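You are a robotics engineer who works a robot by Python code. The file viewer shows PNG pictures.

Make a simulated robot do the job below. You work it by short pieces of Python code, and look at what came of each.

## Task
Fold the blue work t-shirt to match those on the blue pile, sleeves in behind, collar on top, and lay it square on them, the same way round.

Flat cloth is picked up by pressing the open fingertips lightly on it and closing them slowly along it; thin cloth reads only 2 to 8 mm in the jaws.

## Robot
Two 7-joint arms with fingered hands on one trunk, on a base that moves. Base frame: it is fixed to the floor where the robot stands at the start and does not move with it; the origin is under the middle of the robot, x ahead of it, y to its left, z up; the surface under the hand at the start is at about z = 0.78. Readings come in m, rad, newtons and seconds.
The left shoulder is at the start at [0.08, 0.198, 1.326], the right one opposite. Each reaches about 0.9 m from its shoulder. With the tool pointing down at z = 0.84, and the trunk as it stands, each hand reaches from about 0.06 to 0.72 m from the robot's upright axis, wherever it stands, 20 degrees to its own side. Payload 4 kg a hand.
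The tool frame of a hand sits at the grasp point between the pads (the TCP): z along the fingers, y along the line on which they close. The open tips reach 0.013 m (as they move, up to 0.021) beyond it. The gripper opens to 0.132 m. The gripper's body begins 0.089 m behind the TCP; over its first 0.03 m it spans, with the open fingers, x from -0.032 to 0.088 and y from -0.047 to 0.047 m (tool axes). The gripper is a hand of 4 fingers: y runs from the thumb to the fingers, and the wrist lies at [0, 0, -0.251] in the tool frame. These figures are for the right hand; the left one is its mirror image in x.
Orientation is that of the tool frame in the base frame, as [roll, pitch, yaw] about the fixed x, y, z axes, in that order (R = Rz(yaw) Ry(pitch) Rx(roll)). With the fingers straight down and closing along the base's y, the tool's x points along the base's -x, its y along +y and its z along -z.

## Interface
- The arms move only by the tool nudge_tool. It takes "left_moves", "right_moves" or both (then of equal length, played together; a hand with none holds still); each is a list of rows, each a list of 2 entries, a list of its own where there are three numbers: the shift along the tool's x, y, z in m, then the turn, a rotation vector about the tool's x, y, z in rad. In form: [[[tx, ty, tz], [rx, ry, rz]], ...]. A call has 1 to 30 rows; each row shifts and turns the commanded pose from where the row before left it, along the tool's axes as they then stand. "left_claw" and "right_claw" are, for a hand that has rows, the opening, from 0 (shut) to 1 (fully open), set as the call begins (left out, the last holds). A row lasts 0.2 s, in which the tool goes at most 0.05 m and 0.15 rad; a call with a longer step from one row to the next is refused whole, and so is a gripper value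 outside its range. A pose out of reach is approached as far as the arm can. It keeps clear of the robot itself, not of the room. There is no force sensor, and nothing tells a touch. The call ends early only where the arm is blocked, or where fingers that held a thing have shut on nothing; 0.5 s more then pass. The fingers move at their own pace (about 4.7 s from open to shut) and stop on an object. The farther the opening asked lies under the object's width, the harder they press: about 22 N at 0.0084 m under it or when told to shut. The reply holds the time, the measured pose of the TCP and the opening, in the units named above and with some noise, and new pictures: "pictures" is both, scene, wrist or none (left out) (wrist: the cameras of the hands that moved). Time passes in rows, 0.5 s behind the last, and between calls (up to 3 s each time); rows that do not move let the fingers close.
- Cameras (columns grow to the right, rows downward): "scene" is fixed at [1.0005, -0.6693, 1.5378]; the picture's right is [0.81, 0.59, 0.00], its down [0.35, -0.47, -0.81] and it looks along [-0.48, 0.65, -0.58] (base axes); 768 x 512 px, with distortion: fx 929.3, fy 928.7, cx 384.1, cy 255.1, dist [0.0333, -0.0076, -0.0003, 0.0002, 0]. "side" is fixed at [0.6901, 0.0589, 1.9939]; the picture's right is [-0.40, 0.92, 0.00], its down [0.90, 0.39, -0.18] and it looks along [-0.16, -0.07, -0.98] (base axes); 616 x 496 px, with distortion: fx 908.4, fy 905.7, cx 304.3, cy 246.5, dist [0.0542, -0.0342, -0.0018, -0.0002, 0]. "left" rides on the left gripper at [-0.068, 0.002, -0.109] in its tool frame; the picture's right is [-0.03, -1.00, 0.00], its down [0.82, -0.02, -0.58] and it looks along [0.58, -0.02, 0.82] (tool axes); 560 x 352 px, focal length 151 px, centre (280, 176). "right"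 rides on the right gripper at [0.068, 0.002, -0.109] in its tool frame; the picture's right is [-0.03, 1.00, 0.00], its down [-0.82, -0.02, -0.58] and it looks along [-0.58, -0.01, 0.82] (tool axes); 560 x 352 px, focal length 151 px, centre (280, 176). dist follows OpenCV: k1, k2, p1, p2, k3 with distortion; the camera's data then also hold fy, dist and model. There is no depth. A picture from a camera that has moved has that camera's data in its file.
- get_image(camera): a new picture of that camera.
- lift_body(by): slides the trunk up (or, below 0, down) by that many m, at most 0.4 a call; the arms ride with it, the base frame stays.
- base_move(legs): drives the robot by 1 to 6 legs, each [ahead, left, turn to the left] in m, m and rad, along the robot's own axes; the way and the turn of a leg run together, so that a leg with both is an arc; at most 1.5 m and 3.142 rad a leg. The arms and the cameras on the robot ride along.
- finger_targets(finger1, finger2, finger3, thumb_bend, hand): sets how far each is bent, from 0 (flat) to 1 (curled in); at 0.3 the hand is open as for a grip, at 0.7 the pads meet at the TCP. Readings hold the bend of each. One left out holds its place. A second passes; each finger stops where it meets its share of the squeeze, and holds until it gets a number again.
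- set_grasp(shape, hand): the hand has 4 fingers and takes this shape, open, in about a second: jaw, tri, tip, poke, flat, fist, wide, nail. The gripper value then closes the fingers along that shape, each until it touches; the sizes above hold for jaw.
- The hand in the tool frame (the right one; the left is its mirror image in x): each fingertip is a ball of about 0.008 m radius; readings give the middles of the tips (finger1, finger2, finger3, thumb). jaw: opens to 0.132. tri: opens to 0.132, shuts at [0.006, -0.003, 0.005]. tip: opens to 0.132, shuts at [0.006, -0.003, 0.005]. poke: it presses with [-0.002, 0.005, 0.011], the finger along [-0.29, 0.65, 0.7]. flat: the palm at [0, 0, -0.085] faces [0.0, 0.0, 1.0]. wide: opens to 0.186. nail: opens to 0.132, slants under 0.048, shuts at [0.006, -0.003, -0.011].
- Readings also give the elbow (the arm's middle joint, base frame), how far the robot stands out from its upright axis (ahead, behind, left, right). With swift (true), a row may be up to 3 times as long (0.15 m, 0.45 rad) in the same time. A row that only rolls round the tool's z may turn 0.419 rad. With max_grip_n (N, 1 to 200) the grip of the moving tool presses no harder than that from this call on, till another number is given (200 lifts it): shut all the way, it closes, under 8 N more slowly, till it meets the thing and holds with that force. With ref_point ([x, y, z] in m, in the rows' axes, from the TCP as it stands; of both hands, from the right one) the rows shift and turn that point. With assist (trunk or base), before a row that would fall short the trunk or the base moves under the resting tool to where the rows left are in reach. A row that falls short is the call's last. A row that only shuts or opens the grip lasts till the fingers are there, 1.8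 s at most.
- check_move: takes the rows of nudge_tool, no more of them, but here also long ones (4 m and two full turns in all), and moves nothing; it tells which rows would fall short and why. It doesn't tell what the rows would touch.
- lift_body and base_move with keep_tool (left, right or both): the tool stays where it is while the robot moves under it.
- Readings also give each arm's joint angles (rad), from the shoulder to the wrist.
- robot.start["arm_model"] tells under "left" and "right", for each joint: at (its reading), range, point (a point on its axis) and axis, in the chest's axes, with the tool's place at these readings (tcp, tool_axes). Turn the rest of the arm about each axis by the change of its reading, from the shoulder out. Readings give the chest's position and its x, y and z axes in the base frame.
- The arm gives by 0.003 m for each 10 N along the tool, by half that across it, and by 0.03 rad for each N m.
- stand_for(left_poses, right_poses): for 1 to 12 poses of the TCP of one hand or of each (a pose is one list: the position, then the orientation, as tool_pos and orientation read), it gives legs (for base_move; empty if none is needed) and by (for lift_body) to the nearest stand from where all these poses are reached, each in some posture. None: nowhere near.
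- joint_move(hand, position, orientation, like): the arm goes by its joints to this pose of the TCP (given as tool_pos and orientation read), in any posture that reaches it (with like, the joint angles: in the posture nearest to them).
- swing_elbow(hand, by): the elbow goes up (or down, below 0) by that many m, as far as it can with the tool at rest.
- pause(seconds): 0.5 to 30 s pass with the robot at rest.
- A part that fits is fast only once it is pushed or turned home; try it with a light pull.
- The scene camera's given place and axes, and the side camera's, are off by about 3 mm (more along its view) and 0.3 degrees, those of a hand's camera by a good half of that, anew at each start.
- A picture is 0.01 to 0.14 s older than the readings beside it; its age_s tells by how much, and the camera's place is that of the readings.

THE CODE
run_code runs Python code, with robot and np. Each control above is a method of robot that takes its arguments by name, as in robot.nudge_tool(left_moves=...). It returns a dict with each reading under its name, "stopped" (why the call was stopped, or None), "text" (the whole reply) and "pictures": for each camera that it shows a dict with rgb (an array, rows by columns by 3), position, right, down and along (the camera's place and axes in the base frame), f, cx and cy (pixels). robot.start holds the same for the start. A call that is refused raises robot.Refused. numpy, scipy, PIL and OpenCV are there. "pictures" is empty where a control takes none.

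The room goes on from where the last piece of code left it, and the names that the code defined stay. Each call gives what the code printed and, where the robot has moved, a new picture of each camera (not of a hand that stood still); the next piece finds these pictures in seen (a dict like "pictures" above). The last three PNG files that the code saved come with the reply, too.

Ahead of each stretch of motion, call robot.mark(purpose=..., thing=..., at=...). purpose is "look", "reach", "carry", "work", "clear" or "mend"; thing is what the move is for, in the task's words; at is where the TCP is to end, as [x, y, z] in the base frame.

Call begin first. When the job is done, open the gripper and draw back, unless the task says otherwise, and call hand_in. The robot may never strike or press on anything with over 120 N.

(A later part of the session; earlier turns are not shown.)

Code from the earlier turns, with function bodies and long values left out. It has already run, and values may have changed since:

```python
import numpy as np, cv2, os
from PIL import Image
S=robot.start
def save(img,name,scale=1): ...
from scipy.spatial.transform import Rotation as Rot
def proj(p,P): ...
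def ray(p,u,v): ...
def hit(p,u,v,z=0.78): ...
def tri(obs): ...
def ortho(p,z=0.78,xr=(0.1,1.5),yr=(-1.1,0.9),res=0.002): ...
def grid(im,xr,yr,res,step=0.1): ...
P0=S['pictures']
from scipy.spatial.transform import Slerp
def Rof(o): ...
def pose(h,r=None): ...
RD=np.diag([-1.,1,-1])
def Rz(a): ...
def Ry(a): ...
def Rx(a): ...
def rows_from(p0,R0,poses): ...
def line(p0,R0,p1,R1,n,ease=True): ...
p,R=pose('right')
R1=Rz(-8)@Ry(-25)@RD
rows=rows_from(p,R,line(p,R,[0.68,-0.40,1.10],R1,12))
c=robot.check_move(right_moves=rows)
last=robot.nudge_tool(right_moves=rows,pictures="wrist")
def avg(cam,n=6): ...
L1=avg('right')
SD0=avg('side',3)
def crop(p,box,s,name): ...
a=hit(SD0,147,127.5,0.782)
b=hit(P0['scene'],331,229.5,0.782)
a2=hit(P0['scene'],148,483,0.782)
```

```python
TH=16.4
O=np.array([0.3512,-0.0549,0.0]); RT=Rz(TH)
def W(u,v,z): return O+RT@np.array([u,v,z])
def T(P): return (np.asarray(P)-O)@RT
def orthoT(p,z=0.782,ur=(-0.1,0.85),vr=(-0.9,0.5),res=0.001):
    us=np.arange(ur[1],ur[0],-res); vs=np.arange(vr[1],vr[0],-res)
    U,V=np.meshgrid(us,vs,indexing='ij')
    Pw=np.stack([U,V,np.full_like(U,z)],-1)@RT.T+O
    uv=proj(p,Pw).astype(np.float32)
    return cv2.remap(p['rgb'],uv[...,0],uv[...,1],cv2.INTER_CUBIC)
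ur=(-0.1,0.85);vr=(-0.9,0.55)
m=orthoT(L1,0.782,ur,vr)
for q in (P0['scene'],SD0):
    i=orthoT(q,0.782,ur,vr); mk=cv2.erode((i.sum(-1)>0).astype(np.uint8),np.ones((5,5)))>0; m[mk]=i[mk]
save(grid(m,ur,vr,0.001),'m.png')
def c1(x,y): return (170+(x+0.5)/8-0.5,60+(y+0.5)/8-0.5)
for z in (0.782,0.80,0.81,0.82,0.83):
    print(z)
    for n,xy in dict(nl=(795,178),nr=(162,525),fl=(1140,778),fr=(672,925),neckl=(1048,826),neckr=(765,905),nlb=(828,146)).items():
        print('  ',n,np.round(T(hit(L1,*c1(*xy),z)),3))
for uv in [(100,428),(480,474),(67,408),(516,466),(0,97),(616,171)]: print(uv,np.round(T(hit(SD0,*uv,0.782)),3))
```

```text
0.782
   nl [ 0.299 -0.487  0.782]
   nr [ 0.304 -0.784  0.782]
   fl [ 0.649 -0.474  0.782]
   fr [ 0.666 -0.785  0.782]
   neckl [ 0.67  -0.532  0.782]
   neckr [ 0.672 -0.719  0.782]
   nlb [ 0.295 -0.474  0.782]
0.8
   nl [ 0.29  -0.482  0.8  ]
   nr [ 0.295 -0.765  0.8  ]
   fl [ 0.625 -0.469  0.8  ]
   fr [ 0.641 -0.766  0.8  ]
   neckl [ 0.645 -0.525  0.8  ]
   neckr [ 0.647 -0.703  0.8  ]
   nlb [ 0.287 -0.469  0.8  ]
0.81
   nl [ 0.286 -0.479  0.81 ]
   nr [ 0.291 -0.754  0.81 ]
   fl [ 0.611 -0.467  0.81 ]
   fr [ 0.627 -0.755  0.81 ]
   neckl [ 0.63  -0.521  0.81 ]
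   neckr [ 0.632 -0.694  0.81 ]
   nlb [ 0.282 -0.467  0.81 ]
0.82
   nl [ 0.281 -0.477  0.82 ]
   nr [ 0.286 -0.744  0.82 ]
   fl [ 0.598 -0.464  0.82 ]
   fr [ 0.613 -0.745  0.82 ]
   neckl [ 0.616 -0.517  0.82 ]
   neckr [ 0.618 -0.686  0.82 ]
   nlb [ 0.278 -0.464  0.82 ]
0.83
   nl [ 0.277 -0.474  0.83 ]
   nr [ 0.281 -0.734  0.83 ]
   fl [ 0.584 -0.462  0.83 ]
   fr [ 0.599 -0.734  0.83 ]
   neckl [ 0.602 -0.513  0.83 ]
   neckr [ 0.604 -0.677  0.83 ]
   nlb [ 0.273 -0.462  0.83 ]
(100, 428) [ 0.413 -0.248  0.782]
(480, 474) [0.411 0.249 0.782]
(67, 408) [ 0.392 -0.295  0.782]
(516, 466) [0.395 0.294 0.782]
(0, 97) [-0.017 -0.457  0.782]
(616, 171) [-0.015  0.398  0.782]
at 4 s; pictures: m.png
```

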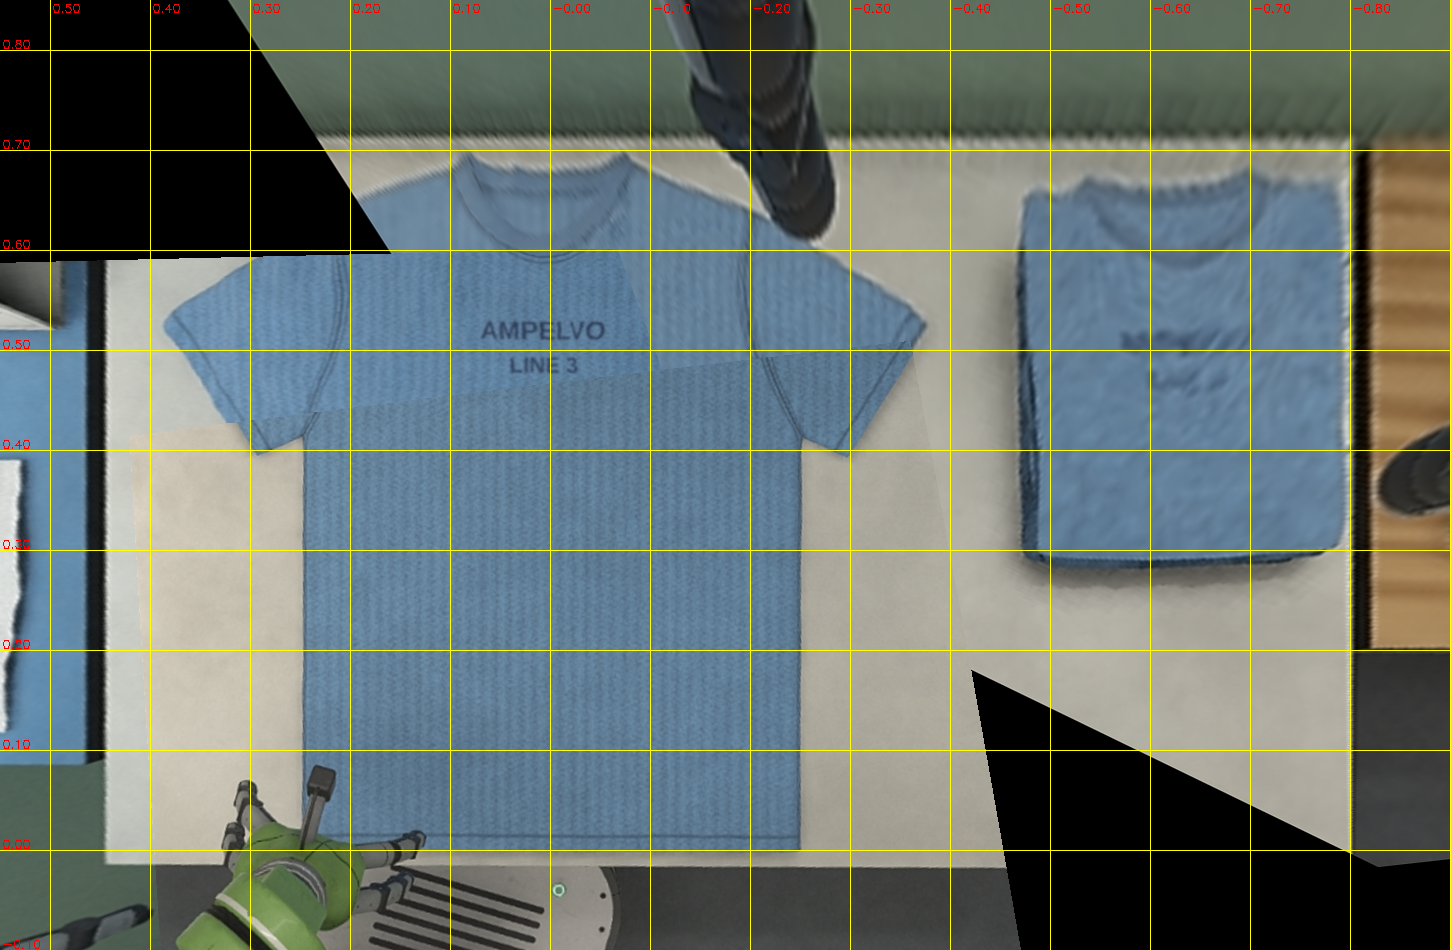

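```python
AM=S['arm_model']
def FK(h,q,full=False):
    m=AM[h]; R=np.eye(3); t=np.zeros(3); pts=[];axs=[]
    for i in range(7):
        a=np.array(m['axis'][i]); a/=np.linalg.norm(a); c=np.array(m['point'][i])
        pts.append(R@c+t); axs.append(R@a)
        Ri=Rot.from_rotvec(a*(q[i]-m['at'][i])).as_matrix()
        t=R@(c-Ri@c)+t; R=R@Ri
    p=R@np.array(m['tcp'])+t; Q=R@np.array(m['tool_axes']).T
    return (p,Q,np.array(pts),np.array(axs)) if full else (p,Q)
p,Q=FK('right',last['right_joint angles']); print(p+last['chest position'],last['right_tool_pos']); print(np.round(Q-pose('right')[1],3))
# planar model
L=(0.168,0.1718,0.3071); off=(0,np.radians(12.2),np.radians(-6.7))
ALS=np.radians(np.arange(-20,200,2.0))
def planar(r,dz):
    # returns arrays of alpha,q2,q3,q4 feasible
    er=r-L[2]*np.sin(ALS+off[2]); ez=dz+L[2]*np.cos(ALS+off[2])
    d=np.hypot(er,ez); c=(d*d-L[0]**2-L[1]**2)/(2*L[0]*L[1]); ok=np.abs(c)<=1
    b=np.arccos(np.clip(c,-1,1)); th=np.arctan2(er,-ez)
    q2=th-np.arctan2(L[1]*np.sin(b),L[0]+L[1]*np.cos(b)); q3=b-off[1]; q4=ALS-q2-q3
    ok&=(q2>-1.15)&(q2<2.16)&(q3>-0.45)&(q3<1.655)&(q4>0.035)&(q4<2.56)
    return ALS[ok],q2[ok],q3[ok],q4[ok]
print('min forearm angle from down; rows dz, cols r')
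rs=np.arange(0.05,0.68,0.05)
print('      ',' '.join('%4.2f'%r for r in rs))
for dz in np.arange(0.25,-0.5,-0.05):
    print('%5.2f '%dz,' '.join(('%4d'%np.degrees(planar(r,dz)[0].min()) if len(planar(r,dz)[0]) else '   .') for r in rs))
```

```text
[ 0.67869447 -0.40020874  1.10166877] [0.6795, -0.3998, 1.1005]
[[ 0.001  0.002  0.001]
 [ 0.002 -0.    -0.001]
 [-0.001 -0.     0.   ]]
min forearm angle from down; rows dz, cols r
       0.05 0.10 0.15 0.20 0.25 0.30 0.35 0.40 0.45 0.50 0.55 0.60 0.65
 0.25     .    .  196  186  178  168  158  148  140  134  128    .    .
 0.20     .    .  192  182  174  166  156  146  136  132  126  116    .
 0.15     .  194  184  176  168  160  152  144  134  126  122  114    .
 0.10   178  174  170  166  160  154  148  140  130  122  118  112    .
 0.05     .  156  152  152  150  146  140  134  126  116  114  108    .
 0.00     .  146  142  138  138  136  132  128  119  112  108  104    .
-0.05     .  136  134  130  128  126  124  119  114  106  104   98    .
-0.10     .  124  124  122  116  118  116  112  106  100   98   92    .
-0.15     .  114  114  112  108  108  106  104   96   94   92   86    .
-0.20     .  104  106  104  100   98   98   94   88   88   86   80    .
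-0.25    90   94   96   94   90   88   88   84   82   82   78    .    .
-0.30    82   86   86   84   78   80   78   74   76   74   70    .    .
-0.35    74   76   76   74   68   68   66   68   70   68    .    .    .
-0.40    64   66   66   56   58   58   59   62   62   56    .    .    .
-0.45    54   54   44   46   50   52   54   54   52    .    .    .    .
at 4 s; pictures: none, as the robot has not moved
```

```python
def reach_margin(sh,tcp,zt):
    w=tcp-0.251*zt; d=w-sh; r=np.hypot(d[0],d[1]); 
    al,q2,q3,q4=planar(r,d[2])
    if len(al)==0: return -1,0,r
    e=np.array([d[0],d[1]])/r
    f=np.stack([np.sin(al)*e[0],np.sin(al)*e[1],-np.cos(al)],1)
    bend=np.degrees(np.arccos(f@zt)).min()
    return min((0.647-np.linalg.norm(d))/0.02,(117-bend)/8),np.degrees(np.arctan2(e[1],e[0])),r
def zdir(rho,pit=0): return np.array([np.sin(np.radians(pit)),np.cos(np.radians(pit))*np.sin(np.radians(rho)),-np.cos(np.radians(pit))*np.cos(np.radians(rho))])
path=[(-0.14,0.79,0),(-0.02,0.92,20),(0.10,1.06,40),(-0.03,0.93,40),(-0.14,0.80,40)]
res=[]
for phi in range(0,91,15):
  c,s=np.cos(np.radians(phi)),np.sin(np.radians(phi))
  for clear in (0.04,0.08):
    ua=-0.016-clear+0.05*c-0.16*s
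    for va in np.arange(-0.45,0.2,0.05):
      for zs in (1.15,1.2,1.25,1.326):
        shR=np.array([ua+0.079*c+0.1976*s,va+0.079*s-0.1976*c,zs]); shL=np.array([ua+0.079*c-0.1976*s,va+0.079*s+0.1976*c,zs])
        mf=min(reach_margin(shR,np.array([0.63,v,z]),zdir(r))[0] for v,z,r in path)
        if mf<0: continue
        nn=[reach_margin(shL,np.array([0.03,v,z]),zdir(r)) for v,z,r in path]
        mn=min(n[0] for n in nn)
        ws=[np.array([0.03,v,z])-0.251*zdir(r) for v,z,r in path]
        fx=[round((w[0]-ua)*c+(w[1]-va)*s,2) for w in ws]
        res.append((phi,clear,round(ua,3),round(va,2),zs,round(mf,2),round(mn,2),[int(n[1]-phi) for n in nn],[round(float(n[2]),2) for n in nn],[float(a) for a in fx]))
for r in res:
    if r[6]>0 and max(abs(a) for a in r[7])<105: print(r)
im=P0['right']['rgb'].copy(); im=cv2.resize(im,None,fx=2.5,fy=2.5,interpolation=cv2.INTER_CUBIC)
im=(255*(im/255.)**0.55).astype(np.uint8)
for u,v in [(0.03,0.40),(0.03,-0.76)]:
    a=proj(P0['right'],W(u,v,0))*2.5;b=proj(P0['right'],W(u,v,0.75))*2.5
    cv2.line(im,tuple(a.astype(int)),tuple(b.astype(int)),(255,0,0),1)
save(im,'legs.png')
```

```text
at 4 s; pictures: legs.png
```

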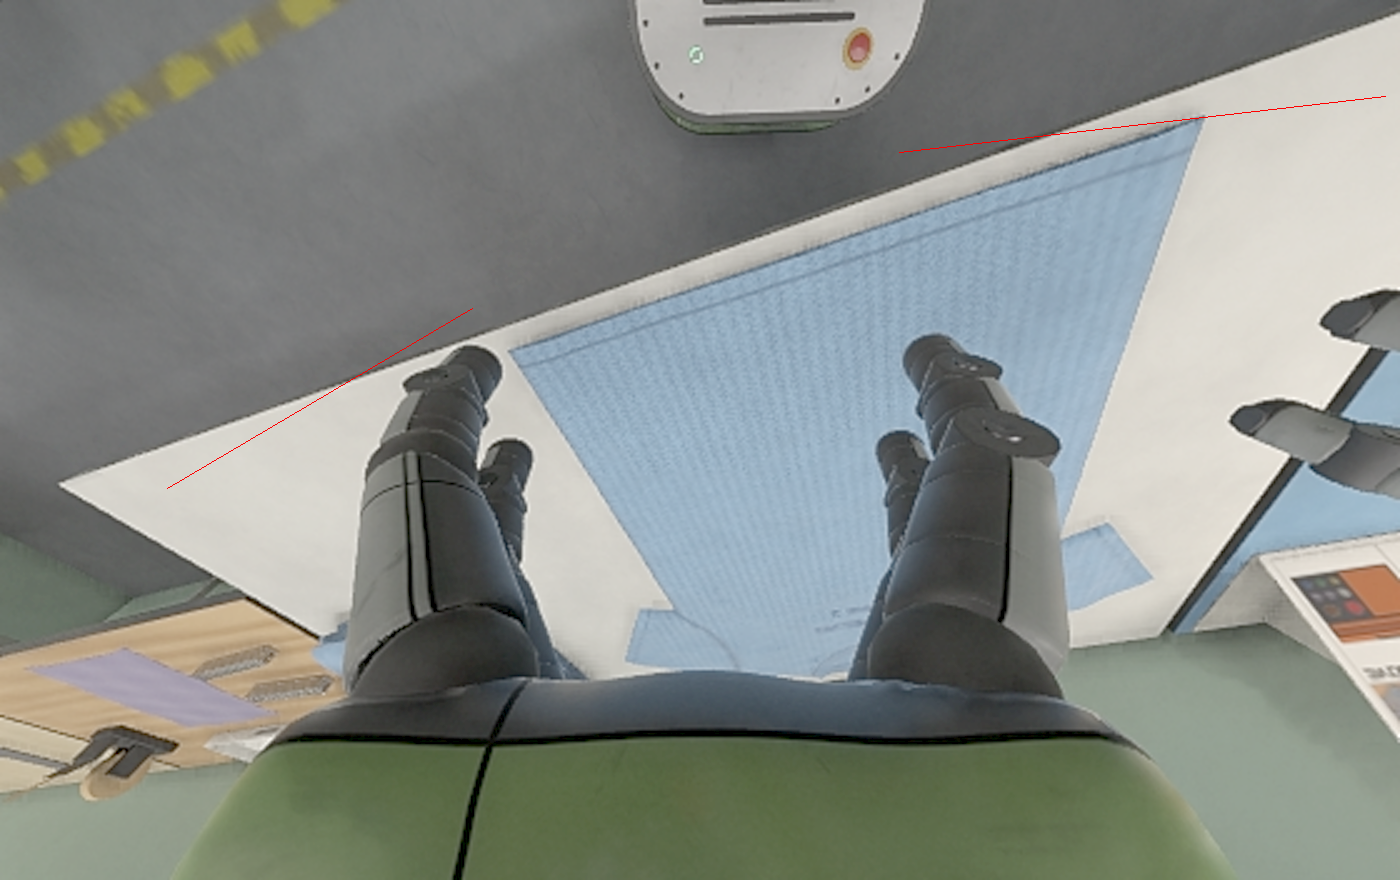

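```python
for r in res: print(r)
```

```text
float64(1.15), np.float64(-4.03), [-93, -90, -85, -96, -101], [0.34, 0.31, 0.27, 0.38, 0.49], [0.06, 0.08, 0.1, 0.04, -0.02])
(30, 0.04, np.float64(-0.093), np.float64(-0.0), 1.15, np.float64(1.28), np.float64(-4.7), [-96, -94, -90, -99, -103], [0.38, 0.35, 0.31, 0.43, 0.53], [0.04, 0.05, 0.08, 0.01, -0.04])
(30, 0.04, np.float64(-0.093), np.float64(-0.0), 1.2, np.float64(1.51), np.float64(-3.82), [-96, -94, -90, -99, -103], [0.38, 0.35, 0.31, 0.43, 0.53], [0.04, 0.05, 0.08, 0.01, -0.04])
(30, 0.04, np.float64(-0.093), np.float64(-0.0), 1.25, np.float64(0.58), np.float64(-4.67), [-96, -94, -90, -99, -103], [0.38, 0.35, 0.31, 0.43, 0.53], [0.04, 0.05, 0.08, 0.01, -0.04])
(30, 0.04, np.float64(-0.093), np.float64(0.05), 1.15, np.float64(0.9), np.float64(-3.97), [-99, -97, -94, -101, -104], [0.43, 0.4, 0.36, 0.48, 0.58], [0.01, 0.03, 0.05, -0.01, -0.07])
(30, 0.04, np.float64(-0.093), np.float64(0.05), 1.2, np.float64(0.73), np.float64(-4.59), [-99, -97, -94, -101, -104], [0.43, 0.4, 0.36, 0.48, 0.58], [0.01, 0.03, 0.05, -0.01, -0.07])
(30, 0.04, np.float64(-0.093), np.float64(0.1), 1.15, np.float64(0.48), np.float64(-4.65), [-101, -99, -97, -103, -30], [0.48, 0.44, 0.4, 0.52, 0.63], [-0.01, 0.0, 0.03, -0.04, -0.09])
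(30, 0.08, np.float64(-0.133), np.float64(-0.15), 1.15, np.float64(0.19), np.float64(-4.38), [-76, -70, -62, -82, -91], [0.28, 0.25, 0.23, 0.32, 0.41], [0.15, 0.16, 0.19, 0.12, 0.07])
(30, 0.08, np.float64(-0.133), np.float64(-0.15), 1.2, np.float64(0.5), np.float64(-3.57), [-76, -70, -62, -82, -91], [0.28, 0.25, 0.23, 0.32, 0.41], [0.15, 0.16, 0.19, 0.12, 0.07])
(30, 0.08, np.float64(-0.133), np.float64(-0.1), 1.15, np.float64(0.96), np.float64(-4.62), [-82, -78, -71, -87, -94], [0.32, 0.29, 0.26, 0.36, 0.45], [0.12, 0.14, 0.16, 0.1, 0.04])
(30, 0.08, np.float64(-0.133), np.float64(-0.1), 1.2, np.float64(0.62), np.float64(-3.74), [-82, -78, -71, -87, -94], [0.32, 0.29, 0.26, 0.36, 0.45], [0.12, 0.14, 0.16, 0.1, 0.04])
(30, 0.08, np.float64(-0.133), np.float64(-0.05), 1.15, np.float64(0.97), np.float64(-4.57), [-87, -84, -78, -91, -97], [0.36, 0.33, 0.29, 0.4, 0.5], [0.1, 0.11, 0.14, 0.07, 0.02])
(30, 0.08, np.float64(-0.133), np.float64(-0.05), 1.2, np.float64(0.25), np.float64(-3.8), [-87, -84, -78, -91, -97], [0.36, 0.33, 0.29, 0.4, 0.5], [0.1, 0.11, 0.14, 0.07, 0.02])
(30, 0.08, np.float64(-0.133), np.float64(-0.0), 1.15, np.float64(0.4), np.float64(-3.99), [-91, -88, -84, -94, -99], [0.4, 0.37, 0.33, 0.45, 0.55], [0.07, 0.09, 0.11, 0.05, -0.01])
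(45, 0.04, np.float64(-0.134), np.float64(-0.25), 1.15, np.float64(0.43), np.float64(-2.86), [-64, -56, -46, -73, -89], [0.26, 0.25, 0.25, 0.28, 0.35], [0.19, 0.22, 0.25, 0.16, 0.08])
(45, 0.04, np.float64(-0.134), np.float64(-0.25), 1.2, np.float64(0.73), np.float64(-1.91), [-64, -56, -46, -73, -89], [0.26, 0.25, 0.25, 0.28, 0.35], [0.19, 0.22, 0.25, 0.16, 0.08])
(45, 0.04, np.float64(-0.134), np.float64(-0.25), 1.25, np.float64(0.57), np.float64(-1.22), [-64, -56, -46, -73, -89], [0.26, 0.25, 0.25, 0.28, 0.35], [0.19, 0.22, 0.25, 0.16, 0.08])
(45, 0.04, np.float64(-0.134), np.float64(-0.2), 1.15, np.float64(1.41), np.float64(-3.3), [-73, -67, -57, -82, -95], [0.28, 0.27, 0.25, 0.31, 0.39], [0.16, 0.18, 0.21, 0.12, 0.04])
(45, 0.04, np.float64(-0.134), np.float64(-0.2), 1.2, np.float64(1.73), np.float64(-2.54), [-73, -67, -57, -82, -95], [0.28, 0.27, 0.25, 0.31, 0.39], [0.16, 0.18, 0.21, 0.12, 0.04])
(45, 0.04, np.float64(-0.134), np.float64(-0.2), 1.25, np.float64(1.14), np.float64(-1.97), [-73, -67, -57, -82, -95], [0.28, 0.27, 0.25, 0.31, 0.39], [0.16, 0.18, 0.21, 0.12, 0.04])
(45, 0.04, np.float64(-0.134), np.float64(-0.15), 1.15, np.float64(2.03), np.float64(-3.53), [-81, -76, -68, -88, -99], [0.31, 0.29, 0.27, 0.34, 0.43], [0.12, 0.15, 0.18, 0.09, 0.01])
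(45, 0.04, np.float64(-0.134), np.float64(-0.15), 1.2, np.float64(1.91), np.float64(-2.97), [-81, -76, -68, -88, -99], [0.31, 0.29, 0.27, 0.34, 0.43], [0.12, 0.15, 0.18, 0.09, 0.01])
(45, 0.04, np.float64(-0.134), np.float64(-0.15), 1.25, np.float64(0.97), np.float64(-2.59), [-81, -76, -68, -88, -99], [0.31, 0.29, 0.27, 0.34, 0.43], [0.12, 0.15, 0.18, 0.09, 0.01])
(45, 0.04, np.float64(-0.134), np.float64(-0.1), 1.15, np.float64(1.59), np.float64(-3.82), [-88, -84, -77, -94, -103], [0.34, 0.32, 0.29, 0.38, 0.47], [0.09, 0.11, 0.14, 0.05, -0.03])
(45, 0.04, np.float64(-0.134), np.float64(-0.1), 1.2, np.float64(1.54), np.float64(-3.24), [-88, -84, -77, -94, -103], [0.34, 0.32, 0.29, 0.38, 0.47], [0.09, 0.11, 0.14, 0.05, -0.03])
(45, 0.04, np.float64(-0.134), np.float64(-0.1), 1.25, np.float64(0.61), np.float64(-3.26), [-88, -84, -77, -94, -103], [0.34, 0.32, 0.29, 0.38, 0.47], [0.09, 0.11, 0.14, 0.05, -0.03])
(45, 0.04, np.float64(-0.134), np.float64(-0.05), 1.15, np.float64(1.38), np.float64(-3.84), [-94, -90, -84, -98, -106], [0.38, 0.35, 0.32, 0.42, 0.51], [0.05, 0.08, 0.11, 0.02, -0.06])
(45, 0.04, np.float64(-0.134), np.float64(-0.05), 1.2, np.float64(0.96), np.float64(-3.59), [-94, -90, -84, -98, -106], [0.38, 0.35, 0.32, 0.42, 0.51], [0.05, 0.08, 0.11, 0.02, -0.06])
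(45, 0.04, np.float64(-0.134), np.float64(-0.05), 1.25, np.float64(0.05), np.float64(-3.73), [-94, -90, -84, -98, -106], [0.38, 0.35, 0.32, 0.42, 0.51], [0.05, 0.08, 0.11, 0.02, -0.06])
(45, 0.04, np.float64(-0.134), np.float64(-0.0), 1.15, np.float64(0.92), np.float64(-3.7), [-98, -95, -91, -102, -108], [0.42, 0.39, 0.36, 0.46, 0.56], [0.02, 0.04, 0.07, -0.02, -0.1])
(45, 0.04, np.float64(-0.134), np.float64(-0.0), 1.2, np.float64(0.21), np.float64(-4.1), [-98, -95, -91, -102, -108], [0.42, 0.39, 0.36, 0.46, 0.56], [0.02, 0.04, 0.07, -0.02, -0.1])
(45, 0.08, np.float64(-0.174), np.float64(-0.15), 1.15, np.float64(0.33), np.float64(-3.11), [-77, -72, -65, -84, -95], [0.34, 0.33, 0.31, 0.37, 0.45], [0.15, 0.18, 0.21, 0.11, 0.04])
(45, 0.08, np.float64(-0.174), np.float64(-0.15), 1.2, np.float64(0.04), np.float64(-2.81), [-77, -72, -65, -84, -95], [0.34, 0.33, 0.31, 0.37, 0.45], [0.15, 0.18, 0.21, 0.11, 0.04])
(45, 0.08, np.float64(-0.174), np.float64(-0.1), 1.15, np.float64(0.39), np.float64(-3.19), [-84, -80, -73, -89, -99], [0.37, 0.35, 0.33, 0.41, 0.49], [0.12, 0.14, 0.17, 0.08, 0.0])
(60, 0.04, np.float64(-0.17), np.float64(-0.25), 1.15, np.float64(0.52), np.float64(-2.1), [-69, -63, -56, -78, -93], [0.34, 0.33, 0.33, 0.35, 0.4], [0.2, 0.22, 0.26, 0.15, 0.06])
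(60, 0.04, np.float64(-0.17), np.float64(-0.25), 1.2, np.float64(0.82), np.float64(-1.04), [-69, -63, -56, -78, -93], [0.34, 0.33, 0.33, 0.35, 0.4], [0.2, 0.22, 0.26, 0.15, 0.06])
(60, 0.04, np.float64(-0.17), np.float64(-0.25), 1.25, np.float64(0.19), np.float64(-0.39), [-69, -63, -56, -78, -93], [0.34, 0.33, 0.33, 0.35, 0.4], [0.2, 0.22, 0.26, 0.15, 0.06])
(60, 0.04, np.float64(-0.17), np.float64(-0.2), 1.15, np.float64(1.29), np.float64(-2.24), [-77, -72, -64, -85, -99], [0.35, 0.34, 0.33, 0.37, 0.43], [0.15, 0.18, 0.22, 0.11, 0.01])
(60, 0.04, np.float64(-0.17), np.float64(-0.2), 1.2, np.float64(0.92), np.float64(-1.58), [-77, -72, -64, -85, -99], [0.35, 0.34, 0.33, 0.37, 0.43], [0.15, 0.18, 0.22, 0.11, 0.01])
(60, 0.04, np.float64(-0.17), np.float64(-0.2), 1.25, np.float64(0.01), np.float64(-0.98), [-77, -72, -64, -85, -99], [0.35, 0.34, 0.33, 0.37, 0.43], [0.15, 0.18, 0.22, 0.11, 0.01])
(60, 0.04, np.float64(-0.17), np.float64(-0.15), 1.15, np.float64(1.27), np.float64(-2.58), [-85, -80, -73, -92, -103], [0.37, 0.35, 0.34, 0.39, 0.46], [0.11, 0.14, 0.18, 0.06, -0.03])
(60, 0.04, np.float64(-0.17), np.float64(-0.15), 1.2, np.float64(0.54), np.float64(-2.13), [-85, -80, -73, -92, -103], [0.37, 0.35, 0.34, 0.39, 0.46], [0.11, 0.14, 0.18, 0.06, -0.03])
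(60, 0.04, np.float64(-0.17), np.float64(-0.1), 1.15, np.float64(0.69), np.float64(-2.87), [-92, -87, -81, -97, -108], [0.39, 0.37, 0.36, 0.42, 0.5], [0.07, 0.09, 0.13, 0.02, -0.07])
(75, 0.04, np.float64(-0.198), np.float64(-0.25), 1.15, np.float64(0.06), np.float64(-0.94), [-77, -72, -66, -84, -99], [0.4, 0.4, 0.4, 0.4, 0.44], [0.17, 0.2, 0.24, 0.12, 0.01])
at 4 s; pictures: none, as the robot has not moved
```

```python
def standT(r=None):
    r=r or last; x,y,h=r['robot x, y, heading']; t=T([x,y,0]); return t[0],t[1],np.degrees(h)-TH,r['chest position'][2]
print(standT())
# tool orientation in table frame: yaw (deg) of the start attitude, then tilt about a horizontal axis
def tool(yaw,tilt=0): # tilt>0: fingers lean toward the tool's original +y side
    return Rz(yaw)@Rx(tilt)@RD
def virt(st,pT,RTool):
    ua,va,phi,zs=st; x,y,h=last['robot x, y, heading']
    A=Rz(np.degrees(h))@Rz(-phi)
    p=A@(np.asarray(pT,float)-[ua,va,0])+[x,y,last['chest position'][2]-zs]
    return p,A@RTool
def vcheck(st,Lp=None,Rp=None,show=True):
    kw={}
    for h,ps in (('left',Lp),('right',Rp)):
        if ps: kw[h+'_moves']=rows_from(*pose(h),[virt(st,*q) for q in ps])
    try: t=robot.check_move(**kw)['text']
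    except robot.Refused as e: t='REF '+str(e)
    t='\n'.join(l for l in t.split('\n') if 'fingertips' not in l)
    if show: print(st,t)
    return t
for st in [(-0.126,-0.25,40,1.19),(-0.14,-0.27,45,1.19),(-0.15,-0.28,50,1.19),(-0.15,-0.25,50,1.19),(-0.17,-0.25,60,1.19)]:
    Lp=[([0.05,0.0,0.85],tool(120)),([0.035,-0.14,0.83],tool(180)),([0.035,-0.14,0.79],tool(180))]
    Rp=[([0.60,-0.1,0.92],tool(0)),([0.62,-0.14,0.83],tool(0)),([0.62,-0.14,0.79],tool(0))]
    vcheck(st,Lp,Rp)
print(hit(P0['scene'],12,430,0),hit(P0['scene'],270,215,0),hit(P0['scene'],200,205,0))
```

```text
(np.float64(-0.32323354191878334), np.float64(0.1505891011283293), np.float64(-16.285408440973836), 1.325)
(-0.126, -0.25, 40, 1.19) every row is in reach
(-0.14, -0.27, 45, 1.19) every row is in reach
(-0.15, -0.28, 50, 1.19) every row is in reach
(-0.15, -0.25, 50, 1.19) every row is in reach
(-0.17, -0.25, 60, 1.19) every row is in reach
[-0.53654966  0.02267048  0.        ] [-0.66055584  1.01789071  0.        ] [-0.87021991  0.93311713  0.        ]
at 4 s; pictures: scene, side
```

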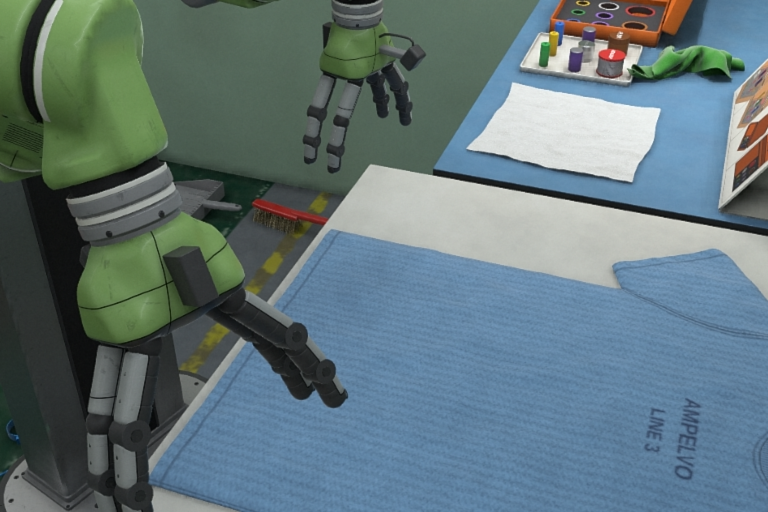

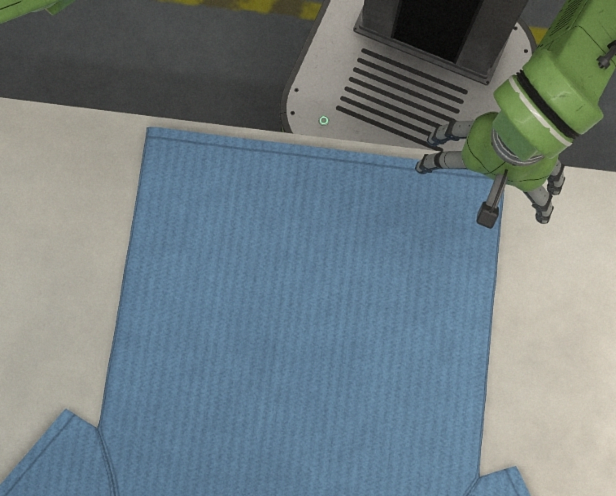

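```python
im=cv2.resize(P0['scene']['rgb'],None,fx=2,fy=2); im=(255*(im/255.)**0.6).astype(np.uint8)
im2=cv2.resize(P0['left']['rgb'],None,fx=2,fy=2)
for I,p in ((im,P0['scene']),(im2,P0['left'])):
    for x,y in [(-0.07,-0.14),(-0.07,0.14),(-0.22,-0.14)]:
        a=proj(p,[x,y,0.23])*2;b=proj(p,[x,y,0.8])*2
        cv2.line(I,tuple(a.astype(int)),tuple(b.astype(int)),(255,0,0),1)
save(np.hstack([im[200:904,:500],im2]),'col.png')
stA=(-0.15,-0.27,48,1.19)
def robT(st,x,y,z):
    return np.array([st[0],st[1],0])+Rz(st[2])@np.array([x,y,z])
# attitude: line yaw psi (0 = fold line along u), tilt toward the body side
def att(h,psi,tilt): return Rz(psi)@Rx(tilt)@(Rz(180) if h=='left' else np.eye(3))@RD
print(att('right',0,40)[:,2],att('left',-90,40)[:,2])
half=0.2925
def pair(c,psi,tilt,half=half):
    e=Rz(psi)@np.array([1.,0,0]); c=np.array(c,float)
    return (c-half*e,att('left',psi,tilt)),(c+half*e,att('right',psi,tilt))
seq=[((0.3275,-0.14,0.79),0,0),((0.32,-0.10,0.85),-3,10),((0.27,0.02,0.97),-20,35),(robT(stA,0.53,0,1.10),-42,55)]
Lp=[([0.05,0.0,0.85],tool(120))];Rp=[([0.60,-0.1,0.92],tool(0))]
for s in seq:
    l,r=pair(*s);Lp.append(l);Rp.append(r)
# later lay-down, expressed at this stand with the trunk 0.235 higher
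for x,z in [(0.36,1.31),(0.70,1.06),(0.55,0.93),(0.40,0.80)]:
    l,r=pair(robT(stA,x,0,z-0.235),-42,55);Lp.append(l);Rp.append(r)
vcheck(stA,Lp,Rp)
```

```text
[ 0.          0.64278761 -0.76604444] [ 6.42787610e-01  1.42727521e-16 -7.66044443e-01]
(-0.15, -0.27, 48, 1.19) left hand would fall short: row 4, 7, 8, 9 (row 4: joint 3, 6 at its end (1 is at the shoulder); short by 0.216 m and 0.471 rad; the last pose is in reach with the trunk moved by 0.05 m; with assist the robot looks for a place from which the rows are in reach)
right hand would fall short: row 7, 8, 9 (row 7: joint 5 at its end (1 is at the shoulder); short by 0.139 m and 0.0 rad; the last pose is in reach with the trunk moved by 0.05 m; with assist the robot looks for a place from which the rows are in reach)
at 4 s; pictures: scene, side, col.png
```

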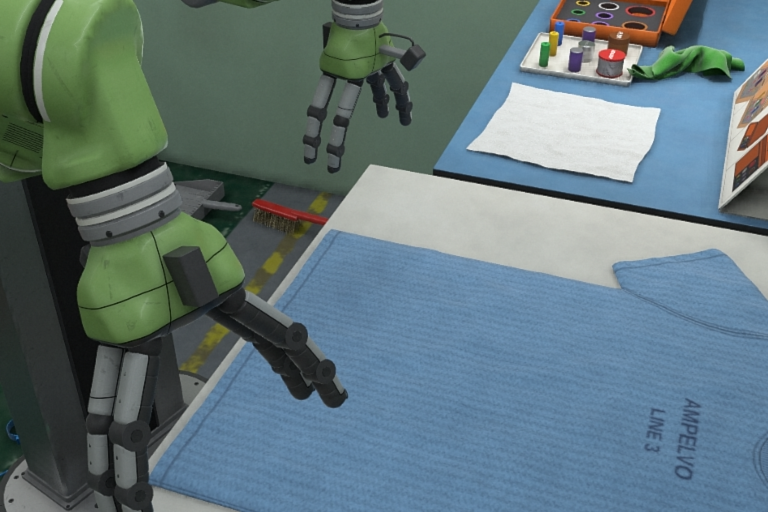

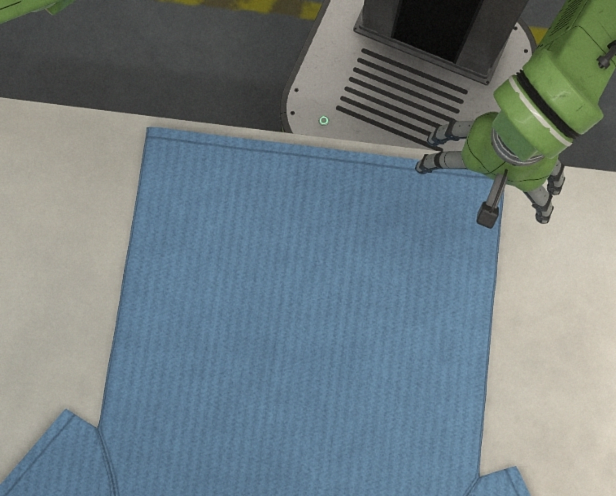

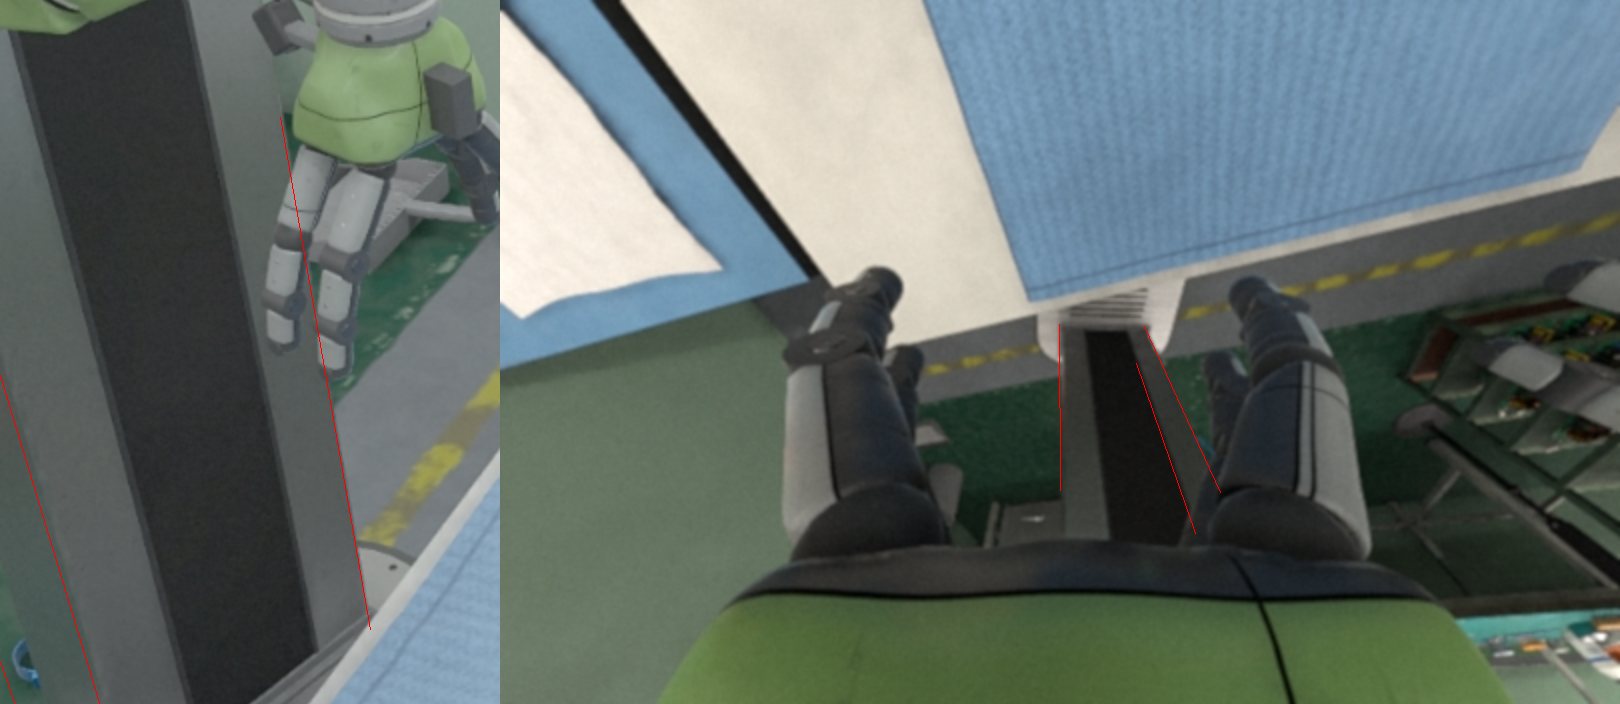

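```python
def un(a): a=np.array(a,float); return a/np.linalg.norm(a)
def rv(a,t):
    K=np.array([[0,-a[2],a[1]],[a[2],0,-a[0]],[-a[1],a[0],0]]); return np.eye(3)+np.sin(t)*K+(1-np.cos(t))*K@K
def ang(a,p,q):
    p=p-a*(a@p); q=q-a*(a@q); return np.arctan2(a@np.cross(p,q),p@q)
def wrap(a): return (a+np.pi)%(2*np.pi)-np.pi
def IKall(h,p,Q):
    # p,Q in the chest frame; returns the list of q (both wrist branches) over forearm angles, limits not applied to the wrist
    m=AM[h]; sg=1 if h=='left' else -1; A=[un(a) for a in m['axis']]; at=m['at']
    w=p-0.2512*Q[:,2]; d=w-np.array([0.0789,sg*0.1975,0]); r=np.hypot(d[0],d[1]); q1=sg*np.arctan2(d[1],d[0])
    if abs(q1)>1.86: return []
    out=[];Q0=np.array(m['tool_axes']).T
    for al,q2,q3,q4 in zip(*planar(r,d[2])):
        R4=rv(A[0],q1-at[0])@rv(A[1],al-sum(at[1:4]))
        Rw=R4.T@Q@Q0.T; a5,a6,a7=A[4:]; t=Rw@a7; c=a5@a6
        x=(a5@t-c*(a6@a7))/(1-c*c); y=(a6@a7-c*(a5@t))/(1-c*c); g=(1-x*x-y*y-2*x*y*c)/(1-c*c)
        if g<0: continue
        for s in (1,-1):
            z=x*a5+y*a6+s*np.sqrt(g)*np.cross(a5,a6)
            d6=ang(a6,a7,z); d5=ang(a5,z,t); R7=(rv(a5,d5)@rv(a6,d6)).T@Rw; e=un(np.cross(a7,a6)); d7=ang(a7,e,R7@e)
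            out.append([q1,q2,q3,q4,wrap(at[4]+d5),wrap(at[5]+d6),wrap(at[6]+d7)])
    return out
def feas(h,st,pT,QT,br=1):
    A=Rz(-st[2]); p=A@(np.asarray(pT,float)-[st[0],st[1],st[3]]); qs=[q for q in IKall(h,p,A@QT) if q[5]*br>0 and abs(q[4])<2.85 and abs(q[5])<2.85 and abs(q[6])<2.99]
    if not qs: return 'NONE'
    qs=np.array(qs); al=np.degrees(qs[:,1:4].sum(1))
    return 'al %3d-%3d q1 %5.2f q5 %5.2f..%5.2f q6 %4.2f..%4.2f q7 %5.2f..%5.2f'%(al[0],al[-1],qs[0,0],qs[0,4],qs[-1,4],qs[0,5],qs[-1,5],qs[0,6],qs[-1,6])
st0=standT()
for h in ('left','right'):
    p,Q=pose(h); print(feas(h,st0,T(p),RT.T@Q),last[h+'_joint angles'])
for zs in (1.25,1.33,1.42):
  for ub in (-0.30,):
    st=(ub,0,0,zs); print(st)
    for u,z,t in [(0.10,1.31,65),(0.10,1.31,45),(0.25,1.18,45),(0.42,1.06,40),(0.25,0.93,40),(0.10,0.80,30),(0.10,0.80,45),(0.10,0.80,55),(0.2,0.80,45),(0.2,0.80,55)]:
        l,r=pair((u,0,z),-90,t)
        print('  ',u,z,t,'L',feas('left',st,*l),' R',feas('right',st,*r))
```

```text
NONE [-0.159, -1.0, 1.665, 1.381, 1.916, 2.787, -2.637]
al 110-134 q1  0.36 q5  2.67.. 2.29 q6 1.81..2.47 q7  0.80.. 0.45 [0.365, 0.52, 0.867, 0.792, 2.475, 2.183, 0.621]
(-0.3, 0, 0, 1.25)
   0.1 1.31 65 L NONE  R NONE
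   0.1 1.31 45 L NONE  R NONE
   0.25 1.18 45 L al 154-162 q1  0.31 q5  2.41.. 2.12 q6 2.48..2.84 q7 -1.11..-1.38  R al 154-162 q1  0.31 q5  2.41.. 2.12 q6 2.48..2.84 q7  2.03.. 1.76
   0.42 1.06 40 L al 112-140 q1  0.20 q5  2.83.. 2.50 q6 1.51..2.19 q7 -0.63..-0.90  R al 112-140 q1  0.20 q5  2.83.. 2.50 q6 1.51..2.19 q7  2.51.. 2.25
   0.25 0.93 40 L al 118-136 q1  0.30 q5  2.83.. 2.62 q6 1.66..2.09 q7 -0.77..-0.92  R al 117-136 q1  0.30 q5  2.83.. 2.62 q6 1.66..2.10 q7  2.37.. 2.22
   0.1 0.8 30 L al 110-114 q1  0.45 q5  2.83.. 2.79 q6 1.74..1.83 q7 -0.96..-0.99  R al 107-114 q1  0.45 q5  2.85.. 2.79 q6 1.69..1.83 q7  2.19.. 2.15
   0.1 0.8 45 L NONE  R NONE
   0.1 0.8 55 L al  86- 93 q1  0.69 q5 -2.62..-2.74 q6 0.98..1.10 q7 -1.28..-1.20  R al  86- 94 q1  0.69 q5 -2.62..-2.74 q6 0.98..1.10 q7  1.86.. 1.94
   0.2 0.8 45 L NONE  R NONE
   0.2 0.8 55 L al  80- 90 q1  0.42 q5 -2.67..-2.84 q6 0.67..0.84 q7 -0.99..-0.88  R al  80- 90 q1  0.42 q5 -2.67..-2.84 q6 0.67..0.84 q7  2.15.. 2.27
(-0.3, 0, 0, 1.33)
   0.1 1.31 65 L al 177-184 q1  0.79 q5  2.84.. 2.68 q6 2.62..2.84 q7 -1.11..-1.22  R al 178-184 q1  0.79 q5  2.84.. 2.68 q6 2.62..2.84 q7  2.03.. 1.92
   0.1 1.31 45 L NONE  R NONE
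   0.25 1.18 45 L al 141-162 q1  0.31 q5  2.63.. 2.12 q6 2.12..2.84 q7 -0.92..-1.38  R al 141-162 q1  0.31 q5  2.63.. 2.12 q6 2.12..2.84 q7  2.22.. 1.76
   0.42 1.06 40 L al 112-130 q1  0.20 q5  2.83.. 2.64 q6 1.51..1.93 q7 -0.63..-0.77  R al 112-130 q1  0.20 q5  2.83.. 2.64 q6 1.51..1.93 q7  2.51.. 2.37
   0.25 0.93 40 L al 118-119 q1  0.30 q5  2.83.. 2.81 q6 1.66..1.71 q7 -0.77..-0.78  R al 118-119 q1  0.30 q5  2.83.. 2.81 q6 1.66..1.71 q7  2.37.. 2.36
   0.1 0.8 30 L NONE  R NONE
   0.1 0.8 45 L al  75- 82 q1  0.58 q5 -2.74..-2.83 q6 0.85..0.96 q7 -1.15..-1.10  R al  76- 81 q1  0.58 q5 -2.74..-2.83 q6 0.85..0.96 q7  1.99.. 2.04
   0.1 0.8 55 L al  68- 80 q1  0.69 q5 -2.28..-2.52 q6 0.75..0.89 q7 -1.59..-1.37  R al  68- 80 q1  0.69 q5 -2.28..-2.52 q6 0.75..0.89 q7  1.55.. 1.78
   0.2 0.8 45 L al  68- 74 q1  0.37 q5 -2.73..-2.84 q6 0.58..0.69 q7 -0.92..-0.85  R al  68- 73 q1  0.37 q5 -2.73..-2.84 q6 0.59..0.69 q7  2.22.. 2.29
   0.2 0.8 55 L al  60- 86 q1  0.42 q5 -2.03..-2.78 q6 0.42..0.77 q7 -1.55..-0.91  R al  59- 86 q1  0.42 q5 -2.03..-2.78 q6 0.42..0.77 q7  1.60.. 2.23
(-0.3, 0, 0, 1.42)
   0.1 1.31 65 L NONE  R NONE
   0.1 1.31 45 L al 158-160 q1  0.58 q5  2.42.. 2.33 q6 2.73..2.83 q7 -1.40..-1.48  R al 158-160 q1  0.58 q5  2.42.. 2.33 q6 2.73..2.83 q7  1.74.. 1.66
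   0.25 1.18 45 L al 126-150 q1  0.31 q5  2.83.. 2.50 q6 1.73..2.35 q7 -0.79..-1.04  R al 126-149 q1  0.31 q5  2.83.. 2.49 q6 1.73..2.35 q7  2.35.. 2.11
   0.42 1.06 40 L al 112-116 q1  0.20 q5  2.83.. 2.80 q6 1.51..1.60 q7 -0.63..-0.66  R al 112-116 q1  0.20 q5  2.83.. 2.80 q6 1.51..1.60 q7  2.51.. 2.49
   0.25 0.93 40 L NONE  R NONE
   0.1 0.8 30 L NONE  R NONE
   0.1 0.8 45 L al  46- 72 q1  0.58 q5 -1.94..-2.68 q6 0.48..0.79 q7 -1.86..-1.20  R al  46- 72 q1  0.58 q5 -1.94..-2.68 q6 0.48..0.79 q7  1.28.. 1.94
   0.1 0.8 55 L al  38- 65 q1  0.69 q5 -1.47..-2.23 q6 0.66..0.73 q7 -2.50..-1.64  R al  38- 65 q1  0.69 q5 -1.47..-2.23 q6 0.66..0.73 q7  0.64.. 1.51
   0.2 0.8 45 L al  52- 74 q1  0.37 q5 -2.20..-2.84 q6 0.35..0.69 q7 -1.37..-0.85  R al  52- 74 q1  0.37 q5 -2.20..-2.84 q6 0.35..0.69 q7  1.77.. 2.29
   0.2 0.8 55 L al  46- 68 q1  0.42 q5 -1.36..-2.35 q6 0.41..0.50 q7 -2.26..-1.25  R al  46- 68 q1  0.42 q5 -1.36..-2.35 q6 0.41..0.50 q7  0.89.. 1.89
at 4 s; pictures: none, as the robot has not moved
```

```python
def nfe(h,p,Q,br): return sum(1 for q in IKall(h,np.array(p,float),Q) if q[5]*br>0 and abs(q[4])<2.84 and abs(q[5])<2.84 and abs(q[6])<2.98)
def tiltmap(y,br,xs,zs,h='right'):
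    print('y',y,'branch',br,'  x:',xs)
    for dz in zs:
        s=''
        for x in xs:
            ok=[t for t in range(0,91,10) if nfe(h,[x,y,dz],att(h,-90,t),br)>=4]
            s+=' '+''.join(str(t//10) if t in ok else '.' for t in range(0,91,10))
        print('%5.2f'%dz,s)
xs=[0.35,0.45,0.55,0.65,0.75]; zs=[0.0,-0.1,-0.2,-0.3,-0.4,-0.5,-0.6]
tiltmap(-0.2925,1,xs,zs); tiltmap(-0.2925,-1,xs,zs); tiltmap(-0.115,1,[0.4,0.5,0.6,0.7,0.8],zs)
```

```text
y -0.2925 branch 1   x: [0.35, 0.45, 0.55, 0.65, 0.75]
 0.00  ........89 .......7.9 ......67.. ...34567.. ..234567..
-0.10  .....5.7.. .....56.89 ....456..9 ..23456..9 ..23456..9
-0.20  ....4..... ....45..89 ...345..89 012345..89 .12345..89
-0.30  ..23...... ..234..789 01234..789 01234...89 .1234..789
-0.40  0123..6789 0123..6789 0123..6789 0123...789 ..23...789
-0.50  012..56789 012..56789 012..56789 012...6789 ......678.
-0.60  01..456789 01..456789 01...5678. .....567.. ..........
y -0.2925 branch -1   x: [0.35, 0.45, 0.55, 0.65, 0.75]
 0.00  .......789 .......789 ......6789 ...3456789 ..23456789
-0.10  .....567.. .....56789 ....456789 ..23456789 ..23456789
-0.20  ....456... ....456789 ...3456789 0123456789 .123456789
-0.30  ..2345.... ..23456789 0123456789 0123456789 .123456789
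-0.40  0123456789 0123456789 0123456789 0123456789 ..23456789
-0.50  0123456789 0123456789 0123456789 012345678. ...345678.
-0.60  0123456789 0123456789 012345678. .1234567.. ..........
y -0.115 branch 1   x: [0.4, 0.5, 0.6, 0.7, 0.8]
 0.00  .......789 ......6789 .....56789 .123456789 ...345678.
-0.10  .....567.9 .....56789 ...3456789 0123456789 ...34567.9
-0.20  ....45.789 ...3456.89 .123456.89 0123456.89 ..23456.89
-0.30  ..234.6789 .12345.789 012345.789 012345.789 ..234..789
-0.40  0123.56789 01234.6789 01234.6789 01234.6789 ...3..6789
-0.50  012.456789 012.456789 0123.56789 .12..56789 .....567..
-0.60  01.3456789 01.3456789 01..45678. ....456... ..........
at 4 s; pictures: none, as the robot has not moved
```

```python
def spline(keys,n):
    # keys: rows of numbers; smooth interpolation through them with gentle start and end
    from scipy.interpolate import PchipInterpolator
    K=np.array(keys,float); t=np.linspace(0,1,len(K)); s=np.arange(1,n+1)/n; s=0.55*s+0.45*(3*s*s-2*s**3)
    return PchipInterpolator(t,K)(s)
# centre x,y in robot axes, dz to the shoulder, line yaw in robot axes, tilt
c0=Rz(-48)@np.array([0.3275+0.15,-0.14+0.27,0])
liftkeys=[(c0[0],c0[1],-0.40,-48,0),(0.47,-0.15,-0.36,-64,18),(0.51,-0.05,-0.24,-80,38),(0.50,0,-0.085,-90,54)]
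laykeys=[(0.50,0,-0.085,-90,54),(0.63,0,-0.20,-90,42),(0.76,0,-0.33,-90,30)]
lay2=[(0.76,0,-0.14,-90,30),(0.61,0,-0.27,-90,30),(0.46,0,-0.41,-90,30)]
def rel(k,st): return pair(robT(st,k[0],k[1],st[3]+k[2]),k[3]+st[2],k[4])
Lp=[([0.05,0.0,0.85],tool(120))];Rp=[([0.60,-0.1,0.92],tool(0))]
for k in [liftkeys[0]]+list(spline(liftkeys,9))+list(spline(laykeys,4))+[lay2[0]]+list(spline(lay2,4)):
    l,r=rel(k,stA);Lp.append(l);Rp.append(r)
    print(np.round(k,2),'L',feas('left',stA,*l)[:44],' R',feas('right',stA,*r)[:44])
vcheck(stA,Lp,Rp)
```

```text
[  0.42  -0.27  -0.4  -48.     0.  ] L al 108-116 q1 -1.05 q5  2.22.. 1.96 q6 2.41.  R al  86- 97 q1  0.50 q5  2.57.. 2.41 q6 1.82.
[  0.43  -0.24  -0.4  -51.67   3.96] L al 108-116 q1 -0.95 q5  2.15.. 1.88 q6 2.42.  R al  88-102 q1  0.50 q5  2.63.. 2.44 q6 1.83.
[  0.45  -0.2   -0.39 -56.59   9.43] L al 110-119 q1 -0.80 q5  2.05.. 1.68 q6 2.41.  R al  92-110 q1  0.50 q5  2.70.. 2.43 q6 1.85.
[  0.47  -0.16  -0.37 -62.4   16.11] L al 114-126 q1 -0.61 q5  2.01.. 1.60 q6 2.35.  R al  96-118 q1  0.51 q5  2.79.. 2.46 q6 1.84.
[  0.49  -0.12  -0.33 -68.97  23.91] L al 120-136 q1 -0.36 q5  2.08.. 1.62 q6 2.21.  R al 106-128 q1  0.50 q5  2.84.. 2.48 q6 1.91.
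[ 5.000e-01 -7.000e-02 -2.800e-01 -7.580e+01  3.234e+01] L al 124-148 q1 -0.09 q5  2.30.. 1.72 q6 1.99.  R al 119-140 q1  0.48 q5  2.83.. 2.48 q6 2.03.
[ 5.100e-01 -4.000e-02 -2.300e-01 -8.121e+01  3.976e+01] L al 130-156 q1  0.10 q5  2.49.. 1.91 q6 1.92.  R al 130-152 q1  0.47 q5  2.83.. 2.40 q6 2.05.
[ 5.100e-01 -2.000e-02 -1.700e-01 -8.528e+01  4.587e+01] L al 140-162 q1  0.25 q5  2.59.. 2.08 q6 2.03.  R al 136-160 q1  0.44 q5  2.84.. 2.36 q6 2.01.
[ 5.100e-01 -1.000e-02 -1.200e-01 -8.821e+01  5.067e+01] L al 148-168 q1  0.35 q5  2.65.. 2.13 q6 2.13.  R al 146-166 q1  0.42 q5  2.76.. 2.32 q6 2.11.
[  0.5    0.    -0.09 -90.    54.  ] L al 154-170 q1  0.41 q5  2.69.. 2.29 q6 2.22.  R al 154-170 q1  0.41 q5  2.69.. 2.29 q6 2.22.
[  0.55   0.    -0.13 -90.    49.01] L al 142-166 q1  0.32 q5  2.71.. 2.15 q6 2.02.  R al 141-166 q1  0.32 q5  2.71.. 2.15 q6 2.02.
[  0.63   0.    -0.2  -90.    42.  ] L al 126-150 q1  0.24 q5  2.75.. 2.38 q6 1.79.  R al 126-150 q1  0.24 q5  2.75.. 2.38 q6 1.79.
[  0.71   0.    -0.27 -90.    34.99] L al 104-130 q1  0.19 q5  2.85.. 2.56 q6 1.44.  R al 104-130 q1  0.19 q5  2.85.. 2.56 q6 1.44.
[  0.76   0.    -0.33 -90.    30.  ] L al  96-114 q1  0.17 q5  2.85.. 2.67 q6 1.37.  R al  96-114 q1  0.17 q5  2.84.. 2.67 q6 1.37.
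[  0.76   0.    -0.14 -90.    30.  ] L al 114-134 q1  0.17 q5  2.67.. 2.39 q6 1.78.  R al 114-134 q1  0.17 q5  2.67.. 2.39 q6 1.78.
[  0.7    0.    -0.19 -90.    30.  ] L al 114-140 q1  0.19 q5  2.68.. 2.26 q6 1.78.  R al 114-140 q1  0.19 q5  2.68.. 2.26 q6 1.78.
[  0.61   0.    -0.27 -90.    30.  ] L al 118-142 q1  0.23 q5  2.66.. 2.22 q6 1.88.  R al 118-142 q1  0.23 q5  2.66.. 2.22 q6 1.88.
[  0.52   0.    -0.35 -90.    30.  ] L al 110-134 q1  0.29 q5  2.77.. 2.44 q6 1.70.  R al 110-134 q1  0.29 q5  2.77.. 2.44 q6 1.70.
[  0.46   0.    -0.41 -90.    30.  ] L al 106-124 q1  0.36 q5  2.84.. 2.63 q6 1.62.  R al 106-124 q1  0.36 q5  2.84.. 2.63 q6 1.62.
(-0.15, -0.27, 48, 1.19) left hand would fall short: row 9 (row 9: the arm would meet the robot's body; short by 0.055 m and 0.122 rad; another posture of the arm reaches the last pose; with assist the robot looks for a place from which the rows are in reach)
at 4 s; pictures: scene, side
```

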